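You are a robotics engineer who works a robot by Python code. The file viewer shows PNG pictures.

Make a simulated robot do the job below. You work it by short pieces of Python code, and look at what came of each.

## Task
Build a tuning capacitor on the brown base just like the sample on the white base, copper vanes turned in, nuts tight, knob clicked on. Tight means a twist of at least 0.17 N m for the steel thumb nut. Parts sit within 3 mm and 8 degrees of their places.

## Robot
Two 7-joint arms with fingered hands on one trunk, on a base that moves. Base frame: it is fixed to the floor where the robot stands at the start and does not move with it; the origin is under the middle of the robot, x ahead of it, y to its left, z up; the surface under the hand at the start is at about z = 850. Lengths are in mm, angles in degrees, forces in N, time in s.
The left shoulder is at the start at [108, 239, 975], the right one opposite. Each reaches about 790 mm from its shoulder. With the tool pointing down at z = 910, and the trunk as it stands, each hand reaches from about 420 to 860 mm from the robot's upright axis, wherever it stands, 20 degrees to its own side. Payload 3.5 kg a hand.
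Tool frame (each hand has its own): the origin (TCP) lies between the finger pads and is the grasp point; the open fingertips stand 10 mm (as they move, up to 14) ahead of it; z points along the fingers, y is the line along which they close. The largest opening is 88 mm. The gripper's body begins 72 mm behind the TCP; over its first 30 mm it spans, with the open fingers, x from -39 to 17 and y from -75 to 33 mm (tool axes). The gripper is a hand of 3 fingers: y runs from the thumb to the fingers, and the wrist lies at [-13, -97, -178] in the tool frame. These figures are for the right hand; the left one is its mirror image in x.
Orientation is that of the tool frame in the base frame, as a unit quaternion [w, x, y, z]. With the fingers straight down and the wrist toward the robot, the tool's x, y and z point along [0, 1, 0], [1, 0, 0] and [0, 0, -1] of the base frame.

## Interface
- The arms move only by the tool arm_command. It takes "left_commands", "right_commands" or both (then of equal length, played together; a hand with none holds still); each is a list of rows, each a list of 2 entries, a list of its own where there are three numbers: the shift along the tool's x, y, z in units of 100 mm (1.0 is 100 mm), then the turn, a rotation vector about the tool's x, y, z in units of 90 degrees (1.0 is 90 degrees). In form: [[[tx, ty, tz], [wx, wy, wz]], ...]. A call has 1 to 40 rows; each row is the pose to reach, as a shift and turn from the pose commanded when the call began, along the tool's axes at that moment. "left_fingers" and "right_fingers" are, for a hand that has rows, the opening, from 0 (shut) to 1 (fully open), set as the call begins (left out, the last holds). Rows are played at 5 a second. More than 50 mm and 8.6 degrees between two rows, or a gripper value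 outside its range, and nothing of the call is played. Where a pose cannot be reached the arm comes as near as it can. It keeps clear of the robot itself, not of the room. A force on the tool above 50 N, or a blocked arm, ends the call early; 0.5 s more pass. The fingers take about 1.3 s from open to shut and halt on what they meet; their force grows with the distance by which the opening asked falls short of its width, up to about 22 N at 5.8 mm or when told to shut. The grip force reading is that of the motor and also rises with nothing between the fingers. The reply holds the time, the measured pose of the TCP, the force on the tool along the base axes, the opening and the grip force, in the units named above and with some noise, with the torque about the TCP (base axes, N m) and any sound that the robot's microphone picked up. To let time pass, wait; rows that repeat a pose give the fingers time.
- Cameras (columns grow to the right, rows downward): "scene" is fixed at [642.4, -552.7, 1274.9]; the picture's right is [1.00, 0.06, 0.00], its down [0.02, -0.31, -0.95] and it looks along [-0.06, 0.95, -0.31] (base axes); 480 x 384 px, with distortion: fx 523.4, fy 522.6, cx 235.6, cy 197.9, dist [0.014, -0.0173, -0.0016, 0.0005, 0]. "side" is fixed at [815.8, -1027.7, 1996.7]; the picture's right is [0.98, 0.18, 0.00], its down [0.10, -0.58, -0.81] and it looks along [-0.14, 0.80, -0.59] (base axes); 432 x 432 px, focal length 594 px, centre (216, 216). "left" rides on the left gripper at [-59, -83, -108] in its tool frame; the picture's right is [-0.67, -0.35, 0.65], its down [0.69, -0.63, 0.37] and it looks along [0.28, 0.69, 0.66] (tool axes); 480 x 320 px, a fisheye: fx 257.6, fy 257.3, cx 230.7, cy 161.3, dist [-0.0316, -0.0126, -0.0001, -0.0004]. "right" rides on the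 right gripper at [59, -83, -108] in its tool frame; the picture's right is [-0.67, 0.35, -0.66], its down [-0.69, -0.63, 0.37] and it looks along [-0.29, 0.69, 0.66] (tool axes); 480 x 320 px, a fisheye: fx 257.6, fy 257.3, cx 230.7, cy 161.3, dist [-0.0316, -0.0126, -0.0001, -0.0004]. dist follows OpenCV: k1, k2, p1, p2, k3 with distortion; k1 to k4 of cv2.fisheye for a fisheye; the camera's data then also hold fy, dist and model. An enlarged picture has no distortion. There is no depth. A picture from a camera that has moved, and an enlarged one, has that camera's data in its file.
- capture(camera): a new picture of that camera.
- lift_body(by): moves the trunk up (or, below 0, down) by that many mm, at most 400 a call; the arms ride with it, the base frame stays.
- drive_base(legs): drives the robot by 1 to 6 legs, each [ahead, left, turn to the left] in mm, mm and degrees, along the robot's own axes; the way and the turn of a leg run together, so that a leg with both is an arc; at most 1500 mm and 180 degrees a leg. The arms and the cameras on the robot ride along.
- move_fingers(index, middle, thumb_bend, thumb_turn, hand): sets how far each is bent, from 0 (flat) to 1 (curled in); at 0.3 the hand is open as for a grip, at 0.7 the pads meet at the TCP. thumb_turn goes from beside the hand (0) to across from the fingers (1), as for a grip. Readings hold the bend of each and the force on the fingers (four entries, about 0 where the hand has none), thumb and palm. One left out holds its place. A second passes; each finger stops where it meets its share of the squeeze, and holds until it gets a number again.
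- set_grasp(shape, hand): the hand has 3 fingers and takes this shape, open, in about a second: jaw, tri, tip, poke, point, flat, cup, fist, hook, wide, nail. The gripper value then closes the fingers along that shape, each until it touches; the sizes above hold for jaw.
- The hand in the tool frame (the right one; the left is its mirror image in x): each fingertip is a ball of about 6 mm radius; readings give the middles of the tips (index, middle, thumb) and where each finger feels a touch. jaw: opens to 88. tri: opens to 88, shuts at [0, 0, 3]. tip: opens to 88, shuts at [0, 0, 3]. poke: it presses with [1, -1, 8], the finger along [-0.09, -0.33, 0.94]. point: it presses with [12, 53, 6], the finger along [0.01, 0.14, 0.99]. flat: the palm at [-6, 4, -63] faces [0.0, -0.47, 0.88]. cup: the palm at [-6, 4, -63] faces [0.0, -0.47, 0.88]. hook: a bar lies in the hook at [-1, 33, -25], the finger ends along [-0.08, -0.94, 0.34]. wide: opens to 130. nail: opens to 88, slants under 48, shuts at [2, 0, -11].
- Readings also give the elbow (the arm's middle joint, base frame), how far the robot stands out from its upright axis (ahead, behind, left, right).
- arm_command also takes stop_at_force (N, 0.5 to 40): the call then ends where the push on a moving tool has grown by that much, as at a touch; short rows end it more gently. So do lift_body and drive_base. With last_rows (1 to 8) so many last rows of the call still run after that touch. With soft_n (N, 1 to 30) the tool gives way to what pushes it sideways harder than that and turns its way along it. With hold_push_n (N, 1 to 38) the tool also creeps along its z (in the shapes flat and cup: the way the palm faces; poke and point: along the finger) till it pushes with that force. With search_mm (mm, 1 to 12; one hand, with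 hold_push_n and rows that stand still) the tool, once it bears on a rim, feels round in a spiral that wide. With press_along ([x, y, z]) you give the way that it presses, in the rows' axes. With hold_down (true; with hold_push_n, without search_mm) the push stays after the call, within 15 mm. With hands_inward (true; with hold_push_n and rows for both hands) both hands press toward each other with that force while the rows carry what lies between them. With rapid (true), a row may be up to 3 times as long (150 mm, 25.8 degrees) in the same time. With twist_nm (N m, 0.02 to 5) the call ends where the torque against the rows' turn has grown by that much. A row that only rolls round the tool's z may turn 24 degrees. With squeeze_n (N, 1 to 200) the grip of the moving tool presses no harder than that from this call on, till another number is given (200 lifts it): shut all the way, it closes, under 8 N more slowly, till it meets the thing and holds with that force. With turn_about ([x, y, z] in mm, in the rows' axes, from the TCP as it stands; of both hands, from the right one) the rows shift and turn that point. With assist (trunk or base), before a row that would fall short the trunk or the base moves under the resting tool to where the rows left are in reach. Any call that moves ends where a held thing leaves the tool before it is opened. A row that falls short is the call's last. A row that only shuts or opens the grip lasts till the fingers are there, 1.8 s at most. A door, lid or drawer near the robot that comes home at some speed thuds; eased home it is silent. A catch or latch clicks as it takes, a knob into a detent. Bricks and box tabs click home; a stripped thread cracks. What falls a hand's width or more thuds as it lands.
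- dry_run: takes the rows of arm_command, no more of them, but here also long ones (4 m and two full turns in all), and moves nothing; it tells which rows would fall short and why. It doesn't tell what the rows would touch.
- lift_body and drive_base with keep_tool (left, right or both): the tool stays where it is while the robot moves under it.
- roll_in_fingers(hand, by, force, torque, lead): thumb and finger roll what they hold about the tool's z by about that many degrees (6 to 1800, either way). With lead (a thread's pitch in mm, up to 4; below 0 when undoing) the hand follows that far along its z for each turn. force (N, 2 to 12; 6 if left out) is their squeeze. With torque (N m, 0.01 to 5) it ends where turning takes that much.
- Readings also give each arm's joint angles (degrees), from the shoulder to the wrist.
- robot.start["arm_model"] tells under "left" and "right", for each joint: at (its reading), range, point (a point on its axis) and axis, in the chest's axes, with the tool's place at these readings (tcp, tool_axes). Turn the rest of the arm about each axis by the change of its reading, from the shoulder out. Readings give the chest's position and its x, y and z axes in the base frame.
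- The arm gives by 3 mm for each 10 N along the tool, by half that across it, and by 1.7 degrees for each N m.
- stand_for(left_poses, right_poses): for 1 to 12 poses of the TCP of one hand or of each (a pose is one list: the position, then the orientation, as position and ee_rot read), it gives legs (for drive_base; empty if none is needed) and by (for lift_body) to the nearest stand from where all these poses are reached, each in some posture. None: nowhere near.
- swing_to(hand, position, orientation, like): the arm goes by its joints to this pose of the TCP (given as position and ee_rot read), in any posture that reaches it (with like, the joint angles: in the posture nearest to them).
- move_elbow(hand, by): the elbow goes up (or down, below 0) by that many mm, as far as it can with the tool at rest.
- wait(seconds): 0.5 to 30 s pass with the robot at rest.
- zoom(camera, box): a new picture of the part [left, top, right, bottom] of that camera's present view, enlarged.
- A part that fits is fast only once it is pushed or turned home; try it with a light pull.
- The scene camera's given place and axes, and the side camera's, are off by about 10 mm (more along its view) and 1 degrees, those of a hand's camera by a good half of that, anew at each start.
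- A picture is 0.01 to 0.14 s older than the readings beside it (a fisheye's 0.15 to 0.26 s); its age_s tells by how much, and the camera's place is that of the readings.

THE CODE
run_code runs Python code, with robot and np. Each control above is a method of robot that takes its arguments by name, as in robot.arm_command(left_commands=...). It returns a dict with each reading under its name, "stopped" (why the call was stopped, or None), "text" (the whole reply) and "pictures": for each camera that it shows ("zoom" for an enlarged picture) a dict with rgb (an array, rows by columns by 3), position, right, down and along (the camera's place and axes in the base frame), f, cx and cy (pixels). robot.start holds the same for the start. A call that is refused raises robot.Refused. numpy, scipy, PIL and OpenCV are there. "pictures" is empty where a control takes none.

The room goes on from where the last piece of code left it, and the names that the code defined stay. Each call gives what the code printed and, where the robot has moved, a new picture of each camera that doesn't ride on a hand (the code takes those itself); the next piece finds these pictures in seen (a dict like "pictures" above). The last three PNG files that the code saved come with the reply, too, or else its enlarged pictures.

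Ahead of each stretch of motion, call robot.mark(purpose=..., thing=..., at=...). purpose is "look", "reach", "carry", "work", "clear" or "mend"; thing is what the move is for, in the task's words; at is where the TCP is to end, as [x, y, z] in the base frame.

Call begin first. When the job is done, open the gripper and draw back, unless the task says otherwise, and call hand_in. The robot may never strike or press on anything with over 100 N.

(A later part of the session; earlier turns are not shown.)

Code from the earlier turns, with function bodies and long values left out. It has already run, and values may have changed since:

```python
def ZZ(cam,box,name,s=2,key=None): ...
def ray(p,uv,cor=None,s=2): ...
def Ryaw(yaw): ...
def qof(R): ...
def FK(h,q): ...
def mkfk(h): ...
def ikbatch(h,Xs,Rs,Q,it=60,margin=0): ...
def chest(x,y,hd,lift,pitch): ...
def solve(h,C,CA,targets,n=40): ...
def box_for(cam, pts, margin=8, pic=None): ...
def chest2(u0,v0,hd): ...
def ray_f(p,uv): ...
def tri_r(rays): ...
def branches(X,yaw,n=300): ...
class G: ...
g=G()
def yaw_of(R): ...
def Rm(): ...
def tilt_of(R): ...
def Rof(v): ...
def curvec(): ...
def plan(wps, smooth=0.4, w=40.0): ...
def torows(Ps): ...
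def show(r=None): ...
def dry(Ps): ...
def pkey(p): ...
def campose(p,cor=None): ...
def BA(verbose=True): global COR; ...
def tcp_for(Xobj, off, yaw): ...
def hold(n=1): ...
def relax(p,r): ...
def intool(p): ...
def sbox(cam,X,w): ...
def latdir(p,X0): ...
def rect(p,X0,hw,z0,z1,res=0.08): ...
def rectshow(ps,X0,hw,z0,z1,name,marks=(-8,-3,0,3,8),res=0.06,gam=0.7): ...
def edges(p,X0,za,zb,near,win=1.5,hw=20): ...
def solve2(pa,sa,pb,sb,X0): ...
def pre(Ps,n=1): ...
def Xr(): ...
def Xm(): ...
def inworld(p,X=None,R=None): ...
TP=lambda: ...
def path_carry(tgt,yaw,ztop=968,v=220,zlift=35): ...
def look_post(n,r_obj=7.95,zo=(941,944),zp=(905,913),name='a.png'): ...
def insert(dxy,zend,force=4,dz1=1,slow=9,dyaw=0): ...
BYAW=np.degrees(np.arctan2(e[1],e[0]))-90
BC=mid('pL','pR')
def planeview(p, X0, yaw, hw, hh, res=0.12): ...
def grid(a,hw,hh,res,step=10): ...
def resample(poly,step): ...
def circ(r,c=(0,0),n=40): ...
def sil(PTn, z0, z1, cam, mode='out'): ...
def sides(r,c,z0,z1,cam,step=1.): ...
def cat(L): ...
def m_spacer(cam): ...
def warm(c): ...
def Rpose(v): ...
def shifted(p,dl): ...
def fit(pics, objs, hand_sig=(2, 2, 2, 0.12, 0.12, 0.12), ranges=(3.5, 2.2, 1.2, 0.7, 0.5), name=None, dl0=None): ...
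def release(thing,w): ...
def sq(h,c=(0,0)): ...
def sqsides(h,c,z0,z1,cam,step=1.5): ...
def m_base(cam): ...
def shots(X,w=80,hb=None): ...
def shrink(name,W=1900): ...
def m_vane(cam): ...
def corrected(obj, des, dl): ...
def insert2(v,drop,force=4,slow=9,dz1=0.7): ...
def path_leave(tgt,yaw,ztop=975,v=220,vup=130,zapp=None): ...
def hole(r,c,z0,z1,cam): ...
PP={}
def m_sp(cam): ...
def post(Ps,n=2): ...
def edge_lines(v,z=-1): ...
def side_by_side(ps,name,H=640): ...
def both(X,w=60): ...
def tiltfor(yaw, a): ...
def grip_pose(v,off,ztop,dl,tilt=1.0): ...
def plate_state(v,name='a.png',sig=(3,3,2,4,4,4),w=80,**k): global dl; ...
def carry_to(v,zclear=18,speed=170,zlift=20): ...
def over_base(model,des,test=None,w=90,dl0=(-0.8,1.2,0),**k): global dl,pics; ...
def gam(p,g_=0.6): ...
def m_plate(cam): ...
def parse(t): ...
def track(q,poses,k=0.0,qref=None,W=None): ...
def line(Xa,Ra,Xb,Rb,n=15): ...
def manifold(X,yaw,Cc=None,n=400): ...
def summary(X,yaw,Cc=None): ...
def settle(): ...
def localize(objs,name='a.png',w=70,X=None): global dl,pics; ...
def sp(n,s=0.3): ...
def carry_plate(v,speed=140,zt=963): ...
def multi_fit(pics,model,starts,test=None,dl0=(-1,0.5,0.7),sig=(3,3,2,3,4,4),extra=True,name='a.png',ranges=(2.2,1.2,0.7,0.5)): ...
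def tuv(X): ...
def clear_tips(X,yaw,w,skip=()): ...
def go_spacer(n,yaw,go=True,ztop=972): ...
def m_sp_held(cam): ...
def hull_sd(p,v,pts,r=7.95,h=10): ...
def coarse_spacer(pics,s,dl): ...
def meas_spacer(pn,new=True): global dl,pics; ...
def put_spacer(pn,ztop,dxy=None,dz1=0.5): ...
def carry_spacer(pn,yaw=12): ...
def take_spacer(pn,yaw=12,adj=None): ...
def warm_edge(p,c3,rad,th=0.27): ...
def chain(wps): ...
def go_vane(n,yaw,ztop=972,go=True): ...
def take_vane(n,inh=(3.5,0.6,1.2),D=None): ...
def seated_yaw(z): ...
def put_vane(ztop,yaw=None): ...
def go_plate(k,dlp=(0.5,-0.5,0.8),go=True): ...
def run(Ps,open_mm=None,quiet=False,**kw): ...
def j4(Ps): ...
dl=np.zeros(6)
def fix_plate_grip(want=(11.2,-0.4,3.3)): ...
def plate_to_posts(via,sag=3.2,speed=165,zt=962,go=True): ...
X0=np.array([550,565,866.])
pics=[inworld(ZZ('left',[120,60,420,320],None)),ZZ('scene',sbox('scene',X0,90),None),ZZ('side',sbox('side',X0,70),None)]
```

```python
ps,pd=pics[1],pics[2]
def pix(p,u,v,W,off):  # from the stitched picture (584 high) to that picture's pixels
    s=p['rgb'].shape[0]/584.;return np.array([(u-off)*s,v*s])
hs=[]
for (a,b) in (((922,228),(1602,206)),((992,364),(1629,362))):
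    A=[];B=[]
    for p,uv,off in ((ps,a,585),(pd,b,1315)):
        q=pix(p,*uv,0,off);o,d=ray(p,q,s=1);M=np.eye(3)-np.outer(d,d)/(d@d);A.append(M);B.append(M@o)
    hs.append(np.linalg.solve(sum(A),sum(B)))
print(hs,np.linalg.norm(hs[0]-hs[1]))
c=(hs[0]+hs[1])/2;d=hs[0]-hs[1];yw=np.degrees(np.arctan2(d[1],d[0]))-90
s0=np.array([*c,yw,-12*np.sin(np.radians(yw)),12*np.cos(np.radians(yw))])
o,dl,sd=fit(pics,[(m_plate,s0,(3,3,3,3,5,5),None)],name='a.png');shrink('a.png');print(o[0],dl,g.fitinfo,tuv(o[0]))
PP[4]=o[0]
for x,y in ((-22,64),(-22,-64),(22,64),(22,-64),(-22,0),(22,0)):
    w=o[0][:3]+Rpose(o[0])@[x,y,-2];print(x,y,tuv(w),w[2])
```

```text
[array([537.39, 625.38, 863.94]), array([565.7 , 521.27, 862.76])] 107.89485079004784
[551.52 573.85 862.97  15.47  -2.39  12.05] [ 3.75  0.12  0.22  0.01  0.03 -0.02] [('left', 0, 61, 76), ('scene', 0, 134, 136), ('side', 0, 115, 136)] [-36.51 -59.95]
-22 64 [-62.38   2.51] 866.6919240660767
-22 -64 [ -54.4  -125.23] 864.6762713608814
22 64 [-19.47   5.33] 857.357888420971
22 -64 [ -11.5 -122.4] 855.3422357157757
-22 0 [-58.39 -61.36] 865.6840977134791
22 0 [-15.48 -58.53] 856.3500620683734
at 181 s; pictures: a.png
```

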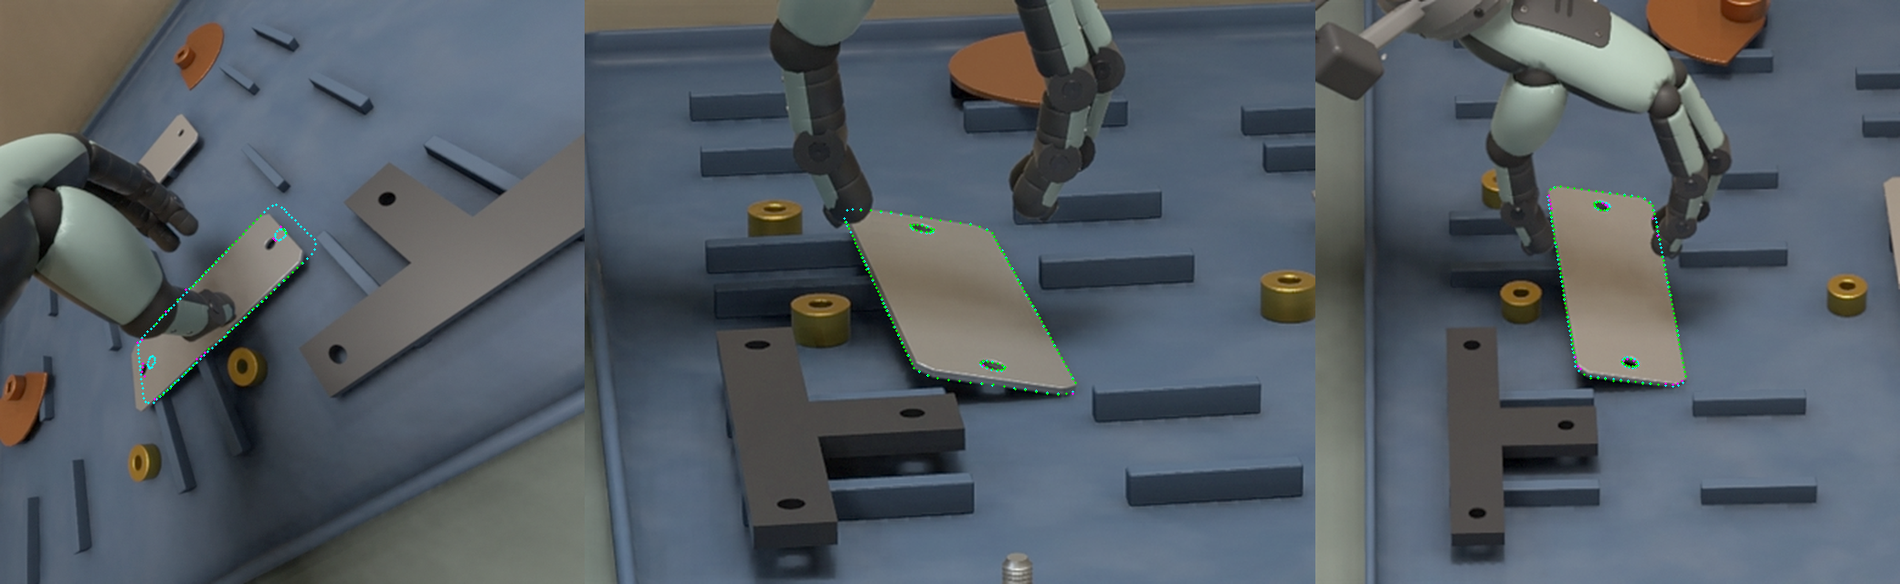

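```python
import re
def field(t,k):
    m=re.search(r'^'+re.escape(k)+r': (.*)$',t,re.M);return m.group(1) if m else ''
for i,t in enumerate(g.log):
    w=float(field(t,'left_width') or 0)
    if field(t,'left_shape')!='jaw' or 33<w<56:
        print(i,field(t,'time_s'),field(t,'left_shape'),field(t,'left_position'),'w',w,'F',field(t,'left_force'),'bend',field(t,'left_bend'),'\n     tips',field(t,'left_fingertips'),'touch',field(t,'left_touch'),'ff',field(t,'left_finger forces')[:-6], 'STOP' if 'stopped' in t else '')
```

```text
17 55.1 jaw [632.7, 460.9, 887.6] w 53.9 F [0.1, -0.3, 0.2] bend [0.45, 0.45, 0.46, 1.0] 
     tips [[-4.0, 34.1, 3.5], [9.2, 33.9, 4.0], [-0.2, -35.5, 1.6]] touch  ff [0.0, 0.0, 0.0, 0.0, 0.0 
18 56.6 jaw [632.5, 458.6, 868.2] w 53.9 F [0.3, -0.4, -0.7] bend [0.45, 0.45, 0.46, 1.0] 
     tips [[-4.0, 34.1, 3.5], [9.2, 33.9, 4.0], [-0.2, -35.5, 1.6]] touch  ff [0.0, 0.0, 0.1, 0.0, 0.1 
19 57.7 jaw [629.9, 459.5, 866.4] w 38.2 F [2.8, 1.7, 0.3] bend [0.52, 0.53, 0.53, 1.0] 
     tips [[-4.1, 24.4, 2.5], [8.7, 24.7, 2.3], [-0.8, -24.2, 1.3]] touch [[-4.6, 22.5, 1.9], -, [-3.8, -22.3, 1.5]] ff [3.7, 0.1, 0.1, 0.0, 2.0 
25 69.1 jaw [626.5, 467.9, 867.6] w 51.3 F [0.1, 0.8, -0.6] bend [0.46, 0.46, 0.47, 0.99] 
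     tips [[-5.2, 31.6, 2.4], [8.9, 31.9, 2.9], [0.1, -33.4, 1.8]] touch  ff [0.1, 0.0, 0.1, 0.0, 0.1 
26 69.9 jaw [629.7, 468.9, 867.9] w 51.3 F [0.6, 0.0, 0.2] bend [0.46, 0.46, 0.47, 0.99] 
     tips [[-5.2, 31.6, 2.4], [8.9, 31.9, 2.9], [0.1, -33.4, 1.8]] touch  ff [0.0, 0.0, 0.0, 0.0, 0.0 
27 71.6 jaw [629.9, 468.9, 868.3] w 41.6 F [1.0, -0.6, 0.0] bend [0.51, 0.51, 0.52, 1.0] 
     tips [[-5.1, 27.3, 4.5], [8.8, 27.4, 3.4], [-0.5, -28.3, 3.3]] touch [[-4.2, 22.1, 3.4], [9.0, 22.3, 2.9], [-0.7, -22.0, 2.8]] ff [0.9, 0.5, 0.1, 0.1, 1.2 
28 72.6 jaw [629.8, 468.9, 868.2] w 40.9 F [0.4, -0.1, -0.4] bend [0.51, 0.51, 0.51, 1.0] 
     tips [[-5.5, 26.2, 2.9], [8.8, 27.4, 3.4], [0.2, -27.3, 2.5]] touch [[-5.2, 22.6, 3.3], [9.2, 21.5, 3.2], [-0.5, -21.8, 2.7]] ff [2.5, 1.2, 0.1, 0.0, 3.6 
29 73.9 jaw [630.8, 469.4, 879.1] w 40.5 F [-0.2, -0.6, -0.8] bend [0.51, 0.51, 0.52, 1.0] 
     tips [[-5.5, 26.2, 2.9], [8.8, 27.4, 3.4], [0.2, -27.3, 2.5]] touch [[-4.2, 21.7, 2.7], [9.2, 22.2, 2.9], [-0.1, -22.6, 2.9]] ff [2.3, 1.0, 0.1, 0.1, 3.2 
30 79.0 jaw [618.8, 248.4, 962.5] w 38.7 F [0.2, 0.4, 0.0] bend [0.53, 0.53, 0.5, 1.0] 
     tips [[-5.0, 24.4, 2.8], [9.2, 24.9, 3.2], [-0.8, -25.8, 1.9]] touch  ff [0.1, 0.1, 0.0, 0.1, 0.0 STOP
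31 83.8 nail [689.7, 280.1, 884.2] w 46.8 F [-1.0, 0.7, 0.3] bend [0.55, 0.93, 0.38, 1.0] 
     tips [[-0.2, 29.4, -10.3], [7.5, -2.7, -40.2], [-1.1, -29.9, -11.0]] touch  ff [0.0, 0.0, 0.1, 0.0, 0.0 
32 85.1 nail [688.9, 280.5, 853.3] w 46.8 F [-0.2, -0.8, 0.6] bend [0.55, 0.93, 0.38, 1.0] 
     tips [[-0.2, 29.4, -10.3], [7.5, -2.7, -40.2], [-1.1, -29.9, -11.0]] touch  ff [0.0, 0.0, 0.0, 0.0, 0.1 
33 90.6 nail [687.6, 281.8, 857.9] w 38.4 F [-0.7, 0.3, 0.1] bend [0.61, 0.99, 0.39, 1.0] 
     tips [[-1.5, 23.2, -10.2], [6.9, -3.2, -47.6], [-1.3, -27.4, -10.7]] touch [[3.3, 20.8, -4.4], -, [2.7, -24.2, -5.4]] ff [4.9, 0.0, 0.0, 0.0, 4.8 
34 93.2 nail [678.7, 272.7, 939.4] w 26.3 F [0.8, 0.3, 0.0] bend [0.71, 0.94, 0.5, 1.0] 
     tips [[-2.5, 18.3, -11.4], [7.9, -2.9, -41.0], [-1.2, -20.6, -11.2]] touch  ff [0.0, 0.0, 0.1, 0.1, 0.1 STOP
35 101.2 jaw [592.0, 622.2, 885.6] w 51.6 F [0.3, 0.6, 0.3] bend [0.46, 0.47, 0.47, 0.99] 
     tips [[-4.6, 31.3, 2.5], [9.5, 31.6, 2.2], [0.3, -31.3, 2.7]] touch  ff [0.1, 0.1, 0.0, 0.0, 0.0 
36 103.0 jaw [590.7, 622.6, 868.5] w 51.6 F [-0.3, -0.3, -0.5] bend [0.46, 0.47, 0.47, 0.99] 
     tips [[-4.6, 31.3, 2.5], [9.5, 31.6, 2.2], [0.3, -31.3, 2.7]] touch  ff [0.1, 0.0, 0.1, 0.0, 0.0 
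37 105.6 jaw [590.5, 622.6, 869.4] w 39.2 F [-0.5, 0.4, 0.4] bend [0.52, 0.52, 0.52, 1.0] 
     tips [[-5.3, 25.7, 4.1], [8.6, 26.2, 3.0], [-0.1, -26.6, 2.4]] touch [[-4.7, 22.5, 4.0], [9.0, 22.3, 2.8], [0.5, -22.0, 2.4]] ff [3.7, 2.4, 0.1, 0.0, 6.2 
38 107.5 jaw [590.4, 621.3, 880.2] w 39.5 F [-0.2, -0.5, 0.1] bend [0.52, 0.52, 0.52, 1.0] 
     tips [[-5.6, 25.3, 3.2], [8.6, 26.2, 3.0], [-0.1, -26.6, 2.4]] touch [[-4.8, 22.1, 3.2], [9.1, 21.9, 3.8], [-0.4, -21.5, 2.7]] ff [4.0, 2.2, 0.0, 0.0, 6.2 
39 115.1 jaw [610.8, 162.9, 944.5] w 39.5 F [-0.5, 0.4, -1.2] bend [0.52, 0.52, 0.52, 1.0] 
     tips [[-5.6, 25.3, 3.2], [8.6, 26.2, 3.0], [-0.1, -26.6, 2.4]] touch [[-5.4, 21.5, 3.0], [8.3, 21.6, 3.9], [0.2, -21.4, 3.6]] ff [3.5, 2.1, 0.0, 0.1, 5.6 
40 120.7 jaw [611.2, 162.9, 889.6] w 46.2 F [-0.5, 0.6, 0.1] bend [0.49, 0.49, 0.49, 1.0] 
     tips [[-5.0, 29.0, 3.1], [8.3, 30.8, 2.9], [0.5, -30.0, 3.2]] touch  ff [0.0, 0.0, 0.0, 0.0, 0.1 
56 172.3 jaw [535.6, 411.8, 952.7] w 52.3 F [0.5, 0.0, -0.3] bend [0.46, 0.46, 0.47, 0.99] 
     tips [[-5.2, 31.6, 3.5], [10.5, 31.6, 3.0], [-0.7, -33.6, 2.9]] touch  ff [0.0, 0.0, 0.0, 0.0, 0.0 
57 176.1 jaw [481.8, 715.9, 867.6] w 52.3 F [0.5, -0.2, 0.1] bend [0.46, 0.46, 0.47, 0.99] 
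     tips [[-5.2, 31.6, 3.5], [10.5, 31.6, 3.0], [-0.7, -33.6, 2.9]] touch  ff [0.0, 0.0, 0.1, 0.0, 0.0 
58 176.7 jaw [481.7, 713.6, 869.5] w 52.3 F [0.2, 0.0, -0.2] bend [0.46, 0.46, 0.47, 0.99] 
     tips [[-5.2, 31.6, 3.5], [10.5, 31.6, 3.0], [-0.7, -33.6, 2.9]] touch  ff [0.1, 0.1, 0.0, 0.0, 0.1 
59 178.8 jaw [481.6, 713.8, 869.4] w 39.3 F [1.3, 0.3, 0.4] bend [0.52, 0.52, 0.53, 1.0] 
     tips [[-4.7, 25.8, 4.4], [9.8, 25.8, 2.5], [-0.9, -26.7, 3.3]] touch [[-5.3, 22.2, 3.7], [9.1, 21.7, 3.3], [-0.9, -21.8, 3.1]] ff [3.7, 2.8, 0.0, 0.0, 6.5 
60 181.2 jaw [548.2, 551.9, 901.9] w 37.0 F [-0.3, -0.6, 0.6] bend [0.53, 0.52, 0.52, 1.0] 
     tips [[-5.8, 24.1, 3.8], [9.6, 25.3, 3.4], [-0.5, -24.1, 2.0]] touch  ff [0.0, 0.0, 0.0, 0.0, 0.0 STOP
at 181 s; pictures: none, as the robot has not moved
```

```python
p4=PP[4].copy()
def nail_pose(p,c=0.0,ztop=-5.0,up=0,dlp=(0,0,0)):
    R=Rpose(p)@Ryaw(0);X=p[:3]-R@[c,0,ztop+up]-np.array(dlp);return np.array([*X,p[3],p[4],p[5]])
v=nail_pose(p4,c=-1.0,up=16);print(v,np.abs(Rof(v)-Rpose(p4)@Ryaw(0)).max())
Ps=post(plan([(*v[:4],60,v[4:6])],w=25));print(dry(Ps),j4(Ps))
print(summary(v[:3],v[3]))
```

```text
[553.55 575.27 873.74  15.47  -2.39  12.05] 1.1102230246251565e-16
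every row is in reach
left fingertips at the last pose, as now bent (base frame): [[577.0, 578.0, 864.0], [574.0, 592.0, 864.0], [530.0, 570.0, 876.0]] [130. 128. 126. 123. 121. 120. 120. 120.]
best m21 elv 588 z 1076 | J3~0: m4 elv 636 z 1265 q [-62.  69.   1. 122.  16. -62. 134.] | max elv 658
at 181 s; pictures: scene, side
```

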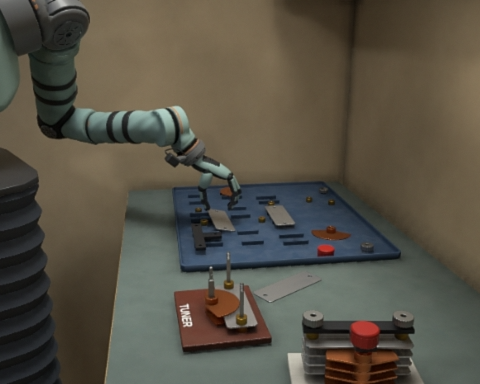

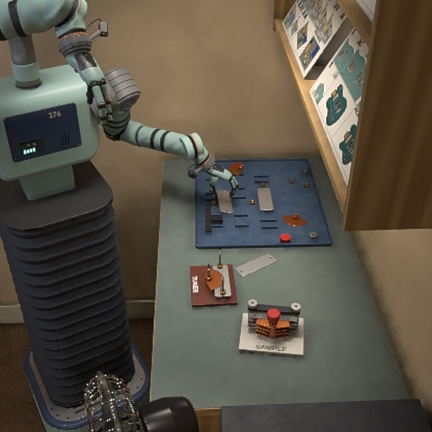

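```python
robot.mark(purpose='mend',thing='stator plate',at=list(v[:3]))
g.r=robot.set_grasp(shape='nail',hand='left')
run(Ps,open_mm=48,squeeze_n=6)
g.ob=plate_state(p4,sig=(1,1,.5,.5,.5,.5),hand_sig=(3,3,3,.4,.4,.4))
ZZ('scene',sbox('scene',g.Xc+[0,0,8],56),'b.png',s=3);
```

```text
t 184.9 X [554.3, 575.4, 871.0] yaw 15.46 tilt [-2.35 11.89] F [-0.6, 0.5, 0.8] w 47.9 gf 0.0 stop None
   tips [[-0.1, 30.7, -11.4], [7.0, -3.3, -40.4], [-0.1, -31.4, -10.5]] ff [0.0, 0.0, 0.0, 0.0, 0.0, 0.1] q [-42.  20.  35. 120.  49. -86.  64.] el v,z 592 1084 {'left_mean force': [-0.02, -0.02, 0.0], 'right_mean force': [0.04, -0.01, 0.01], "left joints allow a turn about the tool's z of": [280.0, -170.0]}
   cmd [553.55 575.27 873.74] reading-cmd [ 0.75  0.13 -2.74]
plate [551.55 573.4  863.21  15.45  -2.4   12.21] hand [0.91 0.5  1.02] [('left', 0, 95, 96), ('scene', 0, 134, 137), ('side', 0, 109, 129)]
   in tool [-1.7  -0.91 12.  ]
at 185 s; pictures: scene, side, a.png, b.png
```

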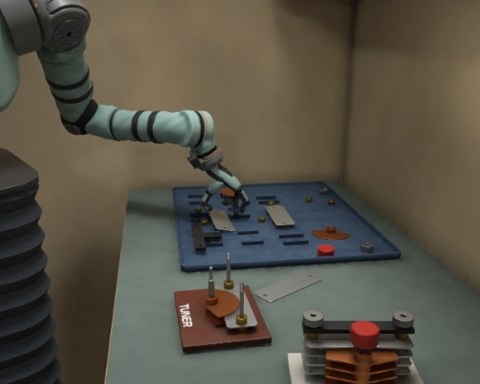

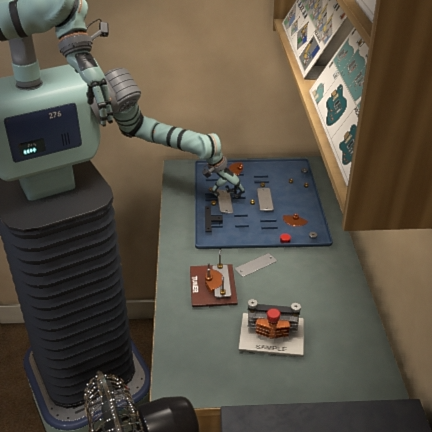

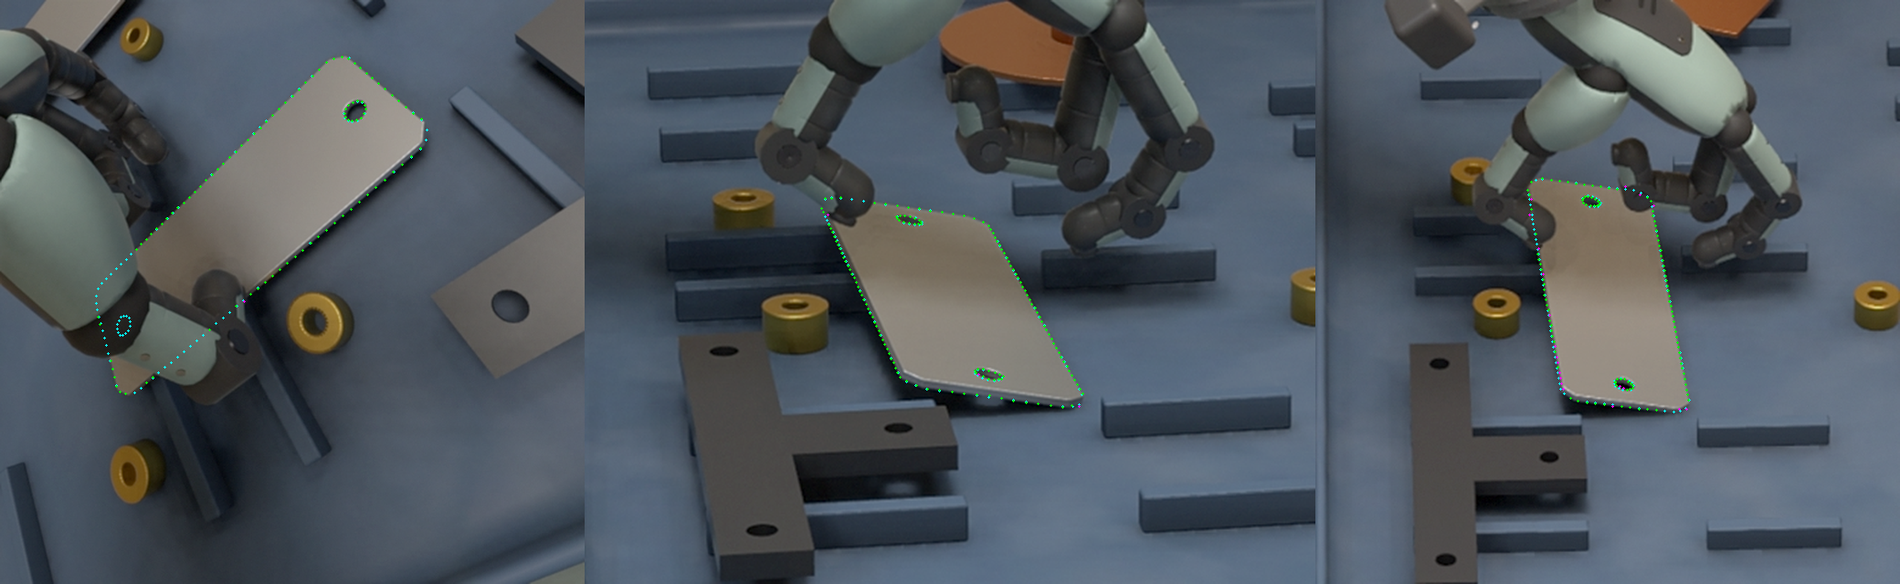

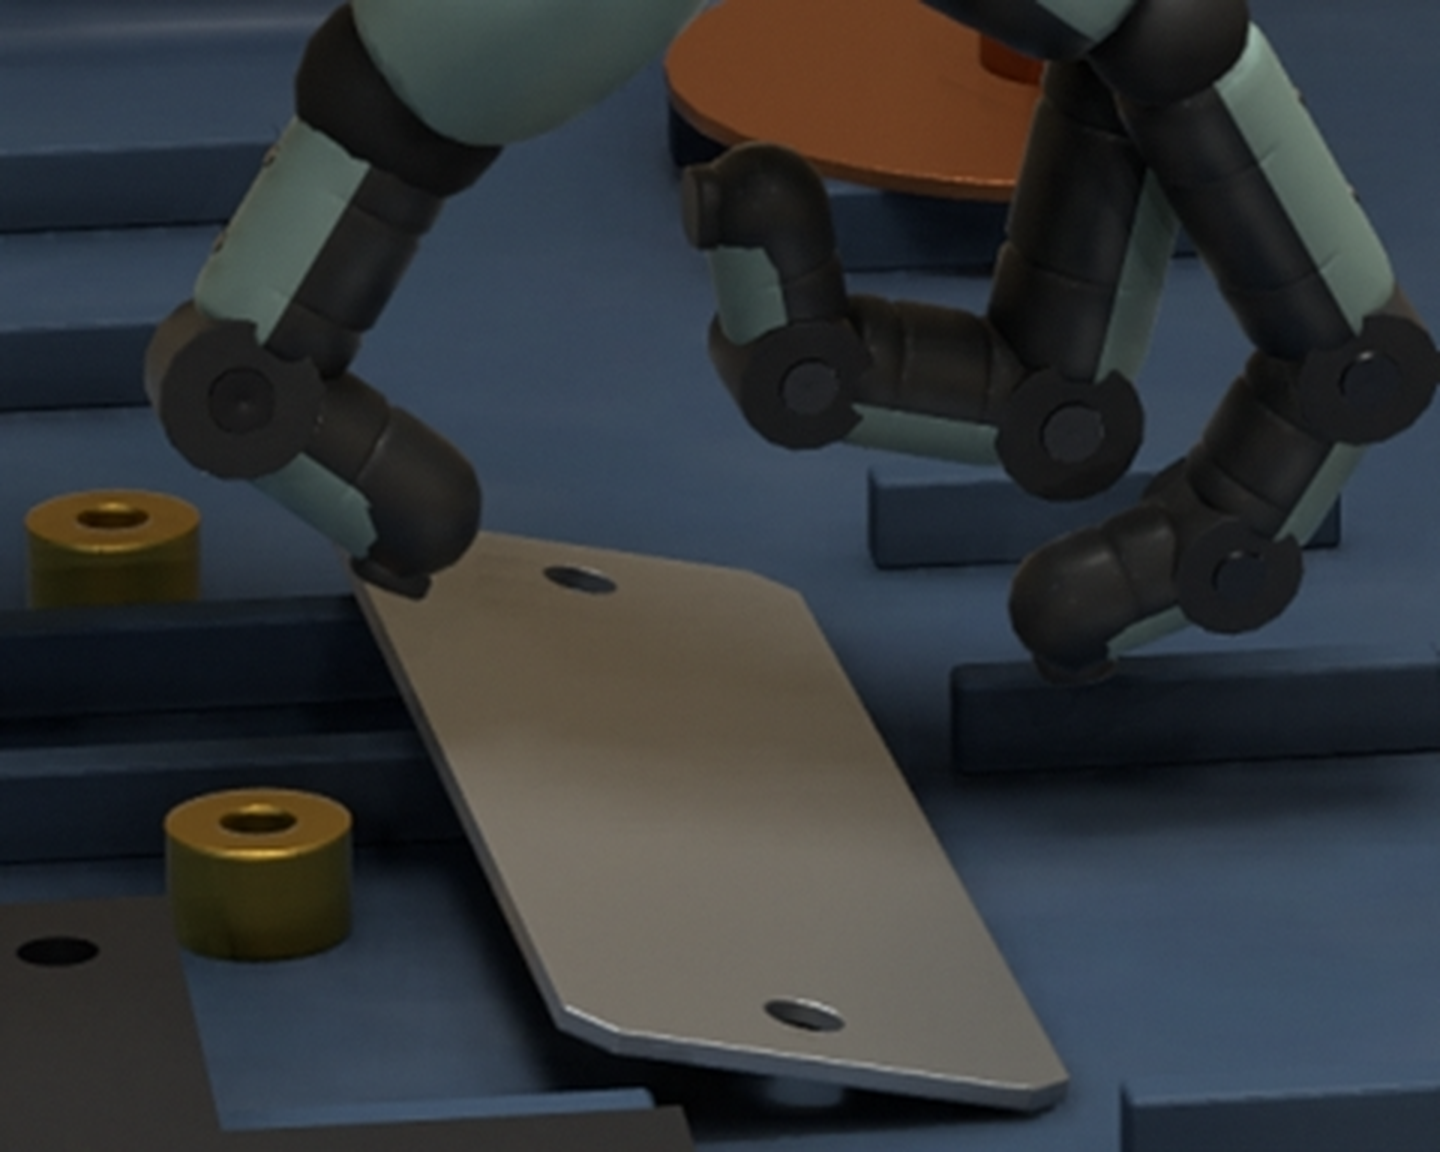

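```python
v=curvec();v[4:6]*=11.4/12.2;v[:3]+=g.Rc@[0,-0.7,19.5]
Ps=plan([(*(v[:3]-g.Rc[:,2]*8),None,25,v[4:6]),(*v[:3],None,10)],smooth=0.2)
robot.mark(purpose='mend',thing='stator plate',at=list(v[:3]))
r=run(Ps,stop_at_force=1.5)
g.ob=plate_state(g.ob,sig=(1,1,.5,.5,.5,.5),hand_sig=(3,3,3,.4,.4,.4))
ZZ('scene',sbox('scene',g.Xc+[0,0,8],56),'b.png',s=3);
```

```text
t 187.0 X [549.9, 576.6, 857.0] yaw 15.97 tilt [-1.92 11.37] F [-1.0, 0.6, 0.5] w 47.8 gf 0.1 stop stopped in row 8 (left hand): the force on the tool changed by as much as was asked; the commanded pose now lies on the row's line, as far along as the tool got
   tips [[-0.1, 30.7, -11.4], [7.0, -3.3, -40.4], [-0.1, -31.4, -10.5]] ff [0.0, 0.0, 0.0, 0.1, 0.0, 0.0] q [-42.  18.  34. 118.  45. -83.  63.] el v,z 589 1075 {"left joints allow a turn about the tool's z of": [280.0, -170.0], 'stopped in row 8 (left hand)': "the force on the tool changed by as much as was asked; the commanded pose now lies on the row's line, as far along as the tool got"}
   cmd [549.9 576.6 857. ] reading-cmd [1.08 2.32 2.17]
plate [551.57 573.15 863.35  15.45  -2.39  12.25] hand [-0.56 -0.28  2.04] [('left', 0, 84, 89), ('scene', 0, 118, 124), ('side', 0, 103, 124)]
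   in tool [-3.56  0.38 -4.55]
at 187 s; pictures: scene, side, a.png, b.png
```

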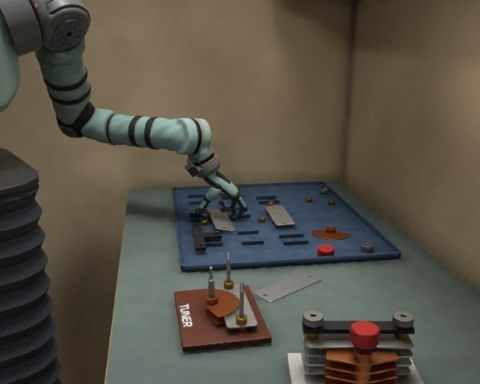

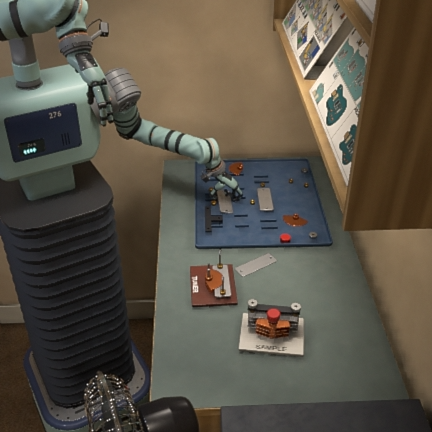

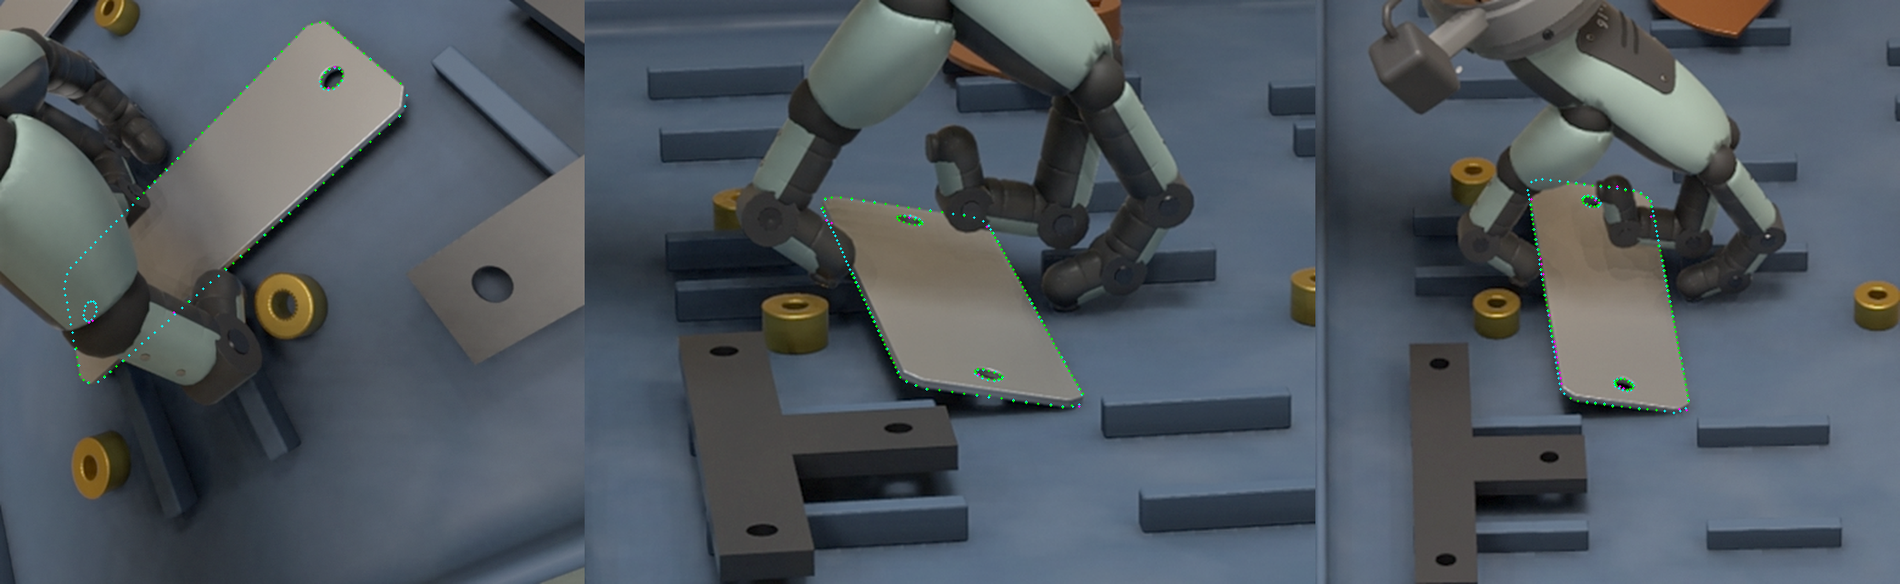

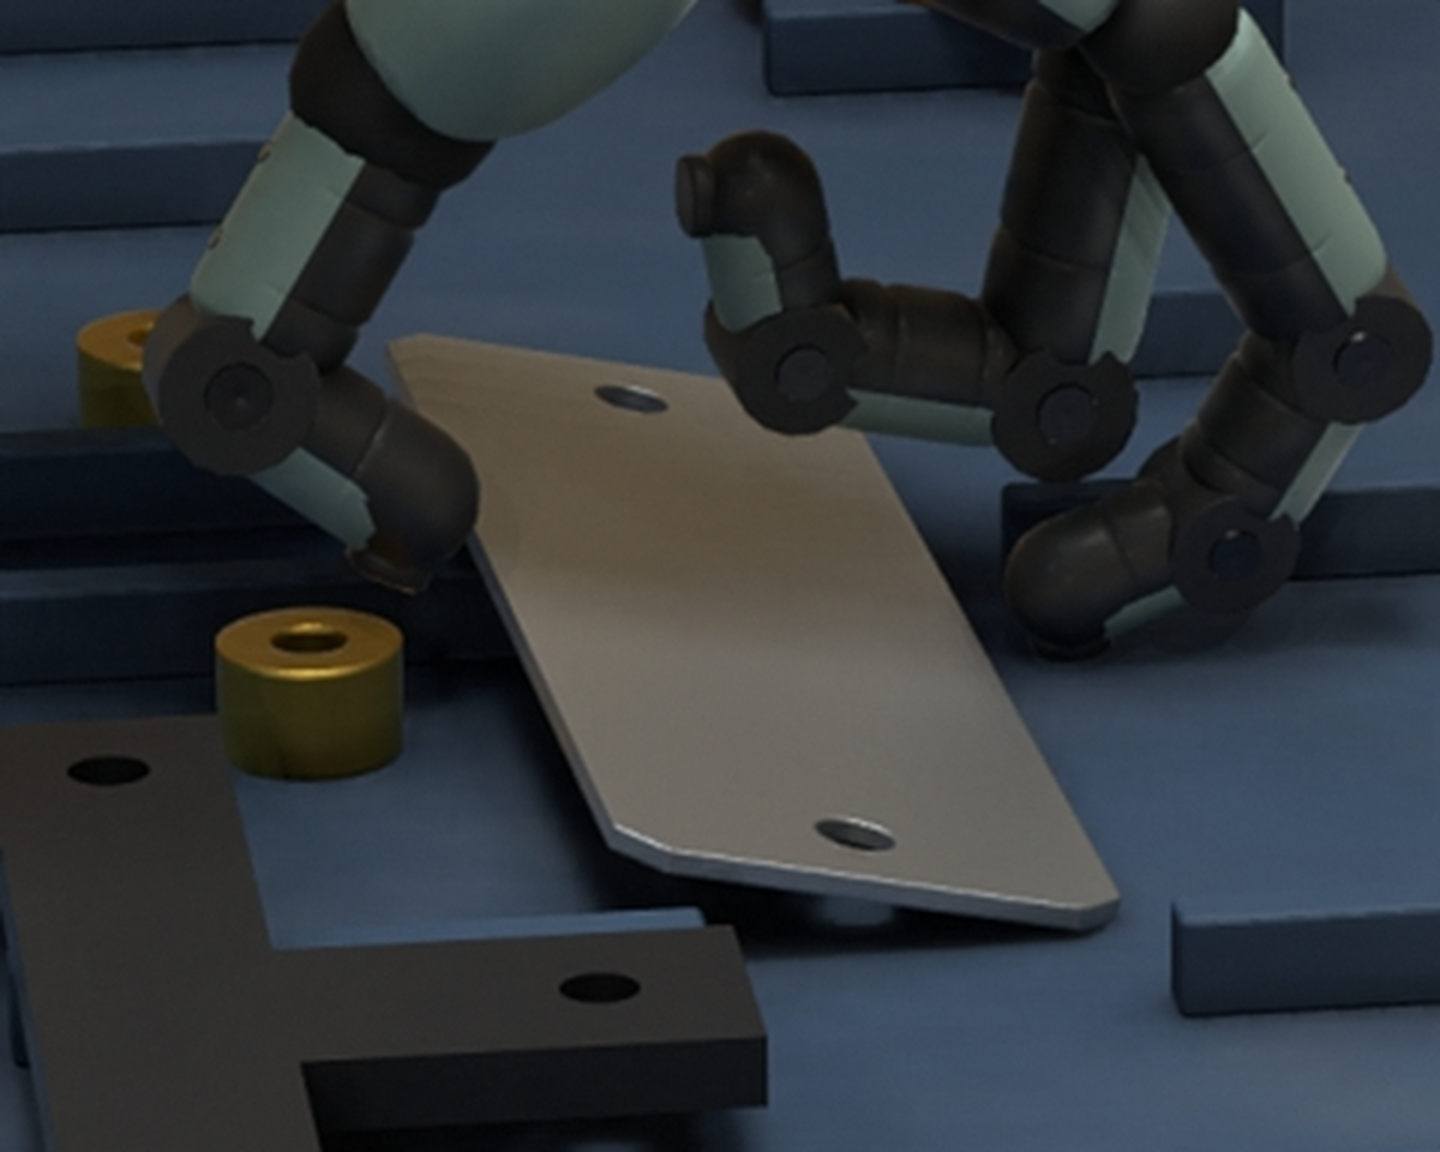

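```python
robot.mark(purpose='mend',thing='stator plate',at=list(Xm()))
v=curvec();v[:3]+=g.Rc@[-1.5,0,0]
run(np.repeat([v],4,0),hold_push_n=3)
print(field(g.r['text'],'left_touch'))
run(hold(6),open_mm=26,squeeze_n=5,hold_push_n=3)
g.ob=plate_state(g.ob,sig=(3,3,2,3,3,3),hand_sig=(3,3,3,.4,.4,.4))
ZZ('scene',sbox('scene',g.Xc+[0,0,8],56),'b.png',s=3);
```

```text
t 188.0 X [549.3, 573.8, 856.7] yaw 16.13 tilt [-1.92 11.2 ] F [0.6, 0.7, 3.6] w 47.9 gf 0.1 stop None
   tips [[0.7, 28.6, -11.5], [7.0, -3.3, -40.4], [-0.1, -31.4, -10.5]] ff [4.3, 0.0, 0.1, 0.0, 0.0, 0.0] q [-42.  18.  34. 118.  45. -83.  63.] el v,z 584 1075 {'left_mean force': [0.12, 1.1, 2.8], 'left_touch': [[-3.0, 27.9, -3.6], None, None], 'right_mean force': [-0.01, 0.04, 0.2], "left joints allow a turn about the tool's z of": [280.0, -170.0]}
   cmd [549.3 573.8 856.7] reading-cmd [-1.01 -1.36 -0.27]
[[-3.0, 27.9, -3.6], -, -]
t 189.7 X [549.7, 574.1, 856.6] yaw 15.98 tilt [-1.85 11.46] F [0.4, -0.1, 2.0] w 39.3 gf 5.4 stop None
   tips [[-0.8, 25.2, -11.6], [7.4, -2.0, -47.4], [0.2, -25.3, -11.3]] ff [3.6, 0.0, 0.1, 0.0, 5.0, 0.0] q [-42.  18.  34. 118.  45. -83.  63.] el v,z 589 1078 {'left_mean force': [0.67, -0.03, 2.7], 'left_touch': [[2.0, 22.3, -6.0], None, [-0.9, -21.4, -7.3]], 'right_mean force': [-0.02, 0.06, 0.06], "left joints allow a turn about the tool's z of": [280.0, -170.0]}
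   cmd [549.7 574.1 856.6] reading-cmd [ 0.4  0.3 -0.1]
plate [551.59 573.02 863.41  14.75  -2.31  12.43] hand [0.08 0.12 1.41] [('left', 0, 90, 96), ('scene', 0, 126, 132), ('side', 0, 95, 116)]
   in tool [-1.52  0.3  -5.61]
at 190 s; pictures: scene, side, a.png, b.png
```

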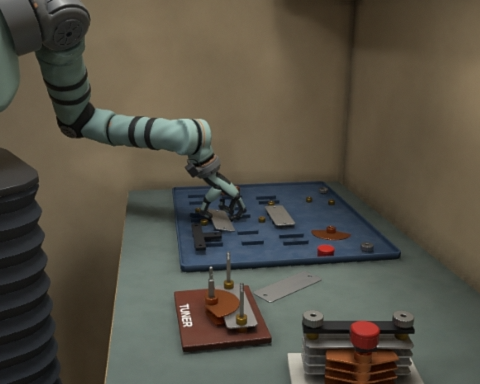

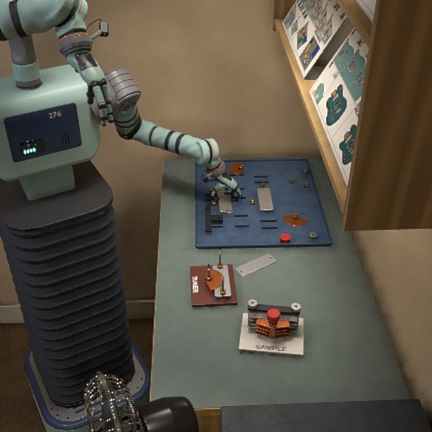

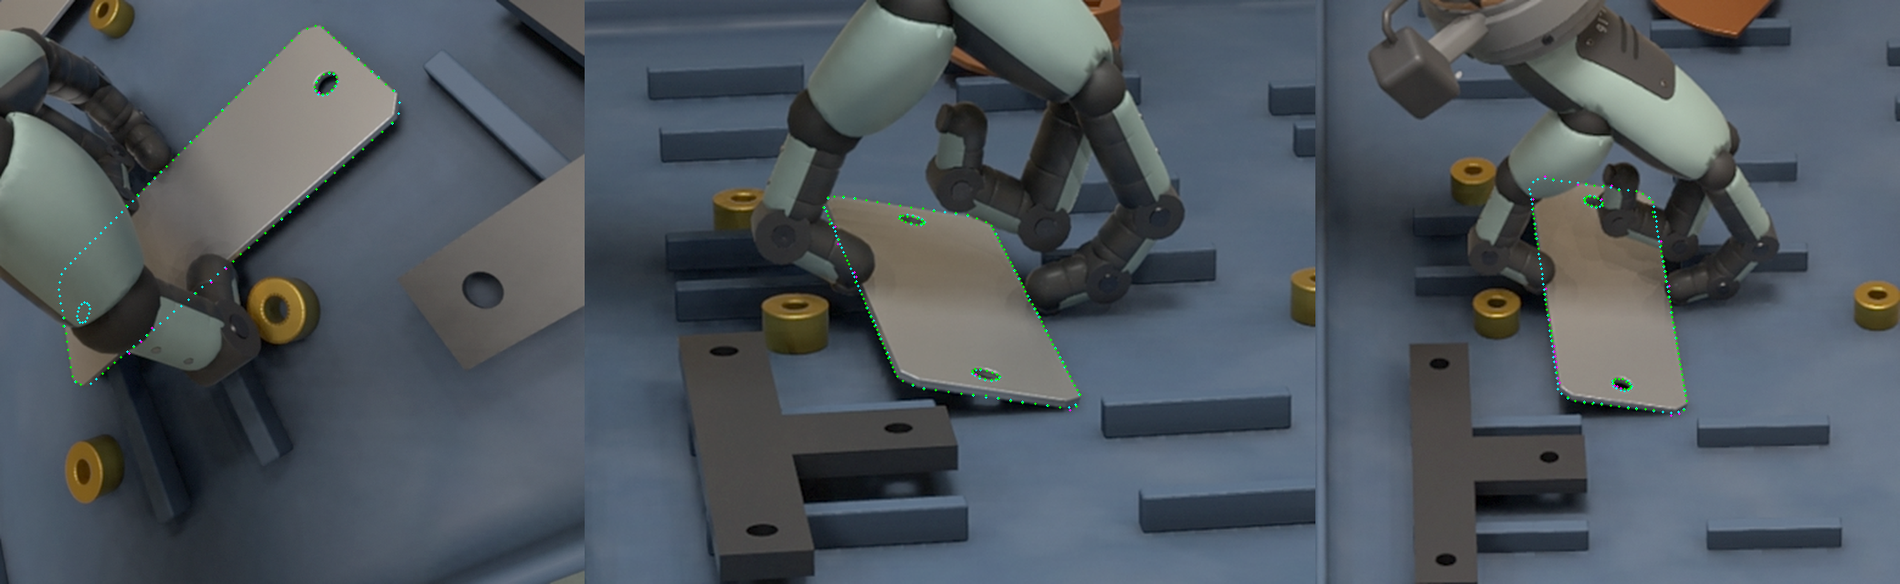

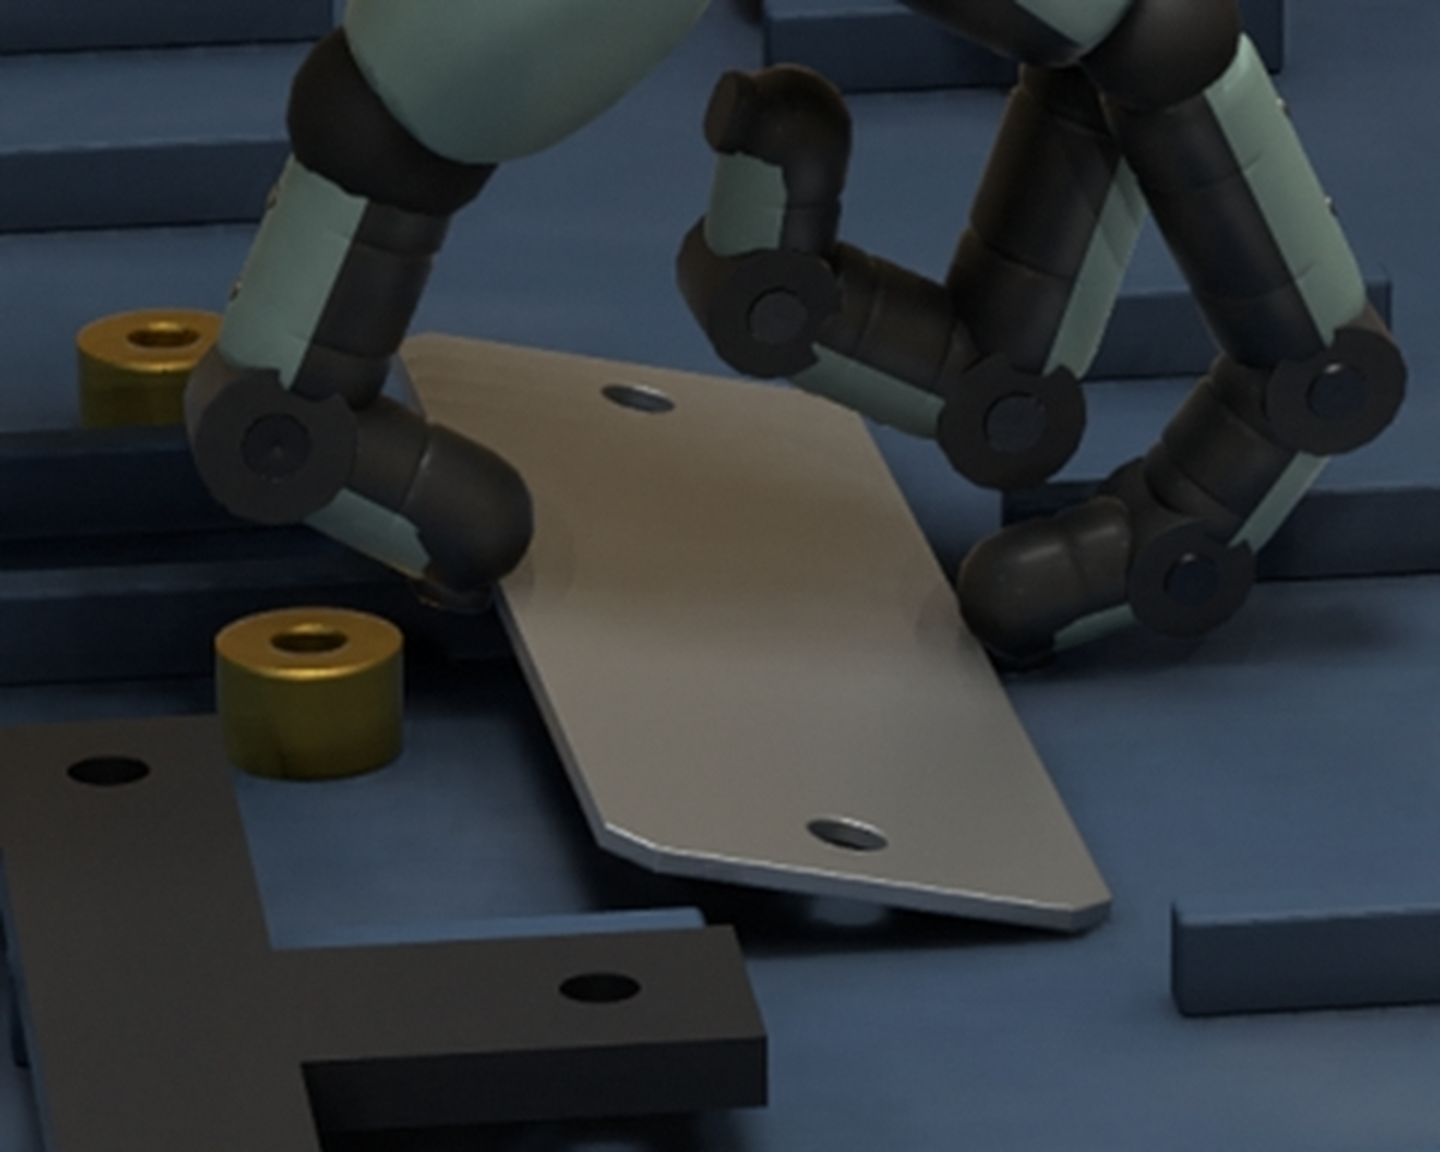

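```python
d=np.array([g.ob[0]+1,g.ob[1]+1,872.0,g.ob[3],0,0]);v=corrected(g.ob,d,dl);print(v)
robot.mark(purpose='mend',thing='stator plate',at=list(v[:3]))
run(post(plan([(*v[:4],30,v[4:6])],w=14),1))
g.ob=plate_state(d,sig=(3,3,3,3,5,5),hand_sig=(3,3,3,.4,.4,.4))
ZZ('scene',sbox('scene',g.Xc+[0,0,8],56),'b.png',s=2);
```

```text
[551.9  575.32 864.98  15.88   0.47  -0.97]
t 191.6 X [551.3, 575.1, 864.1] yaw 16.01 tilt [ 0.41 -1.17] F [-0.6, -0.7, -0.5] w 38.7 gf 4.8 stop None
   tips [[-0.8, 25.2, -11.6], [7.4, -2.0, -47.4], [0.2, -25.3, -11.3]] ff [3.3, 0.1, 0.0, 0.0, 5.7, 0.0] q [-46.  13.  30. 122.  27. -67.  64.] el v,z 590 1082 {'left_touch': [[2.8, 22.5, -6.2], None, [-0.2, -22.4, -6.2]], "left joints allow a turn about the tool's z of": [50.0, -190.0]}
   cmd [551.9  575.32 864.98] reading-cmd [-0.6  -0.22 -0.88]
plate [551.4  573.92 871.91  15.2   -1.52  -0.57] hand [-2.54 -0.25  2.63] [('left', 0, 89, 98), ('scene', 0, 83, 112), ('side', 0, 100, 114)]
   in tool [-1.66  1.73 -4.27]
at 192 s; pictures: scene, side, a.png, b.png
```

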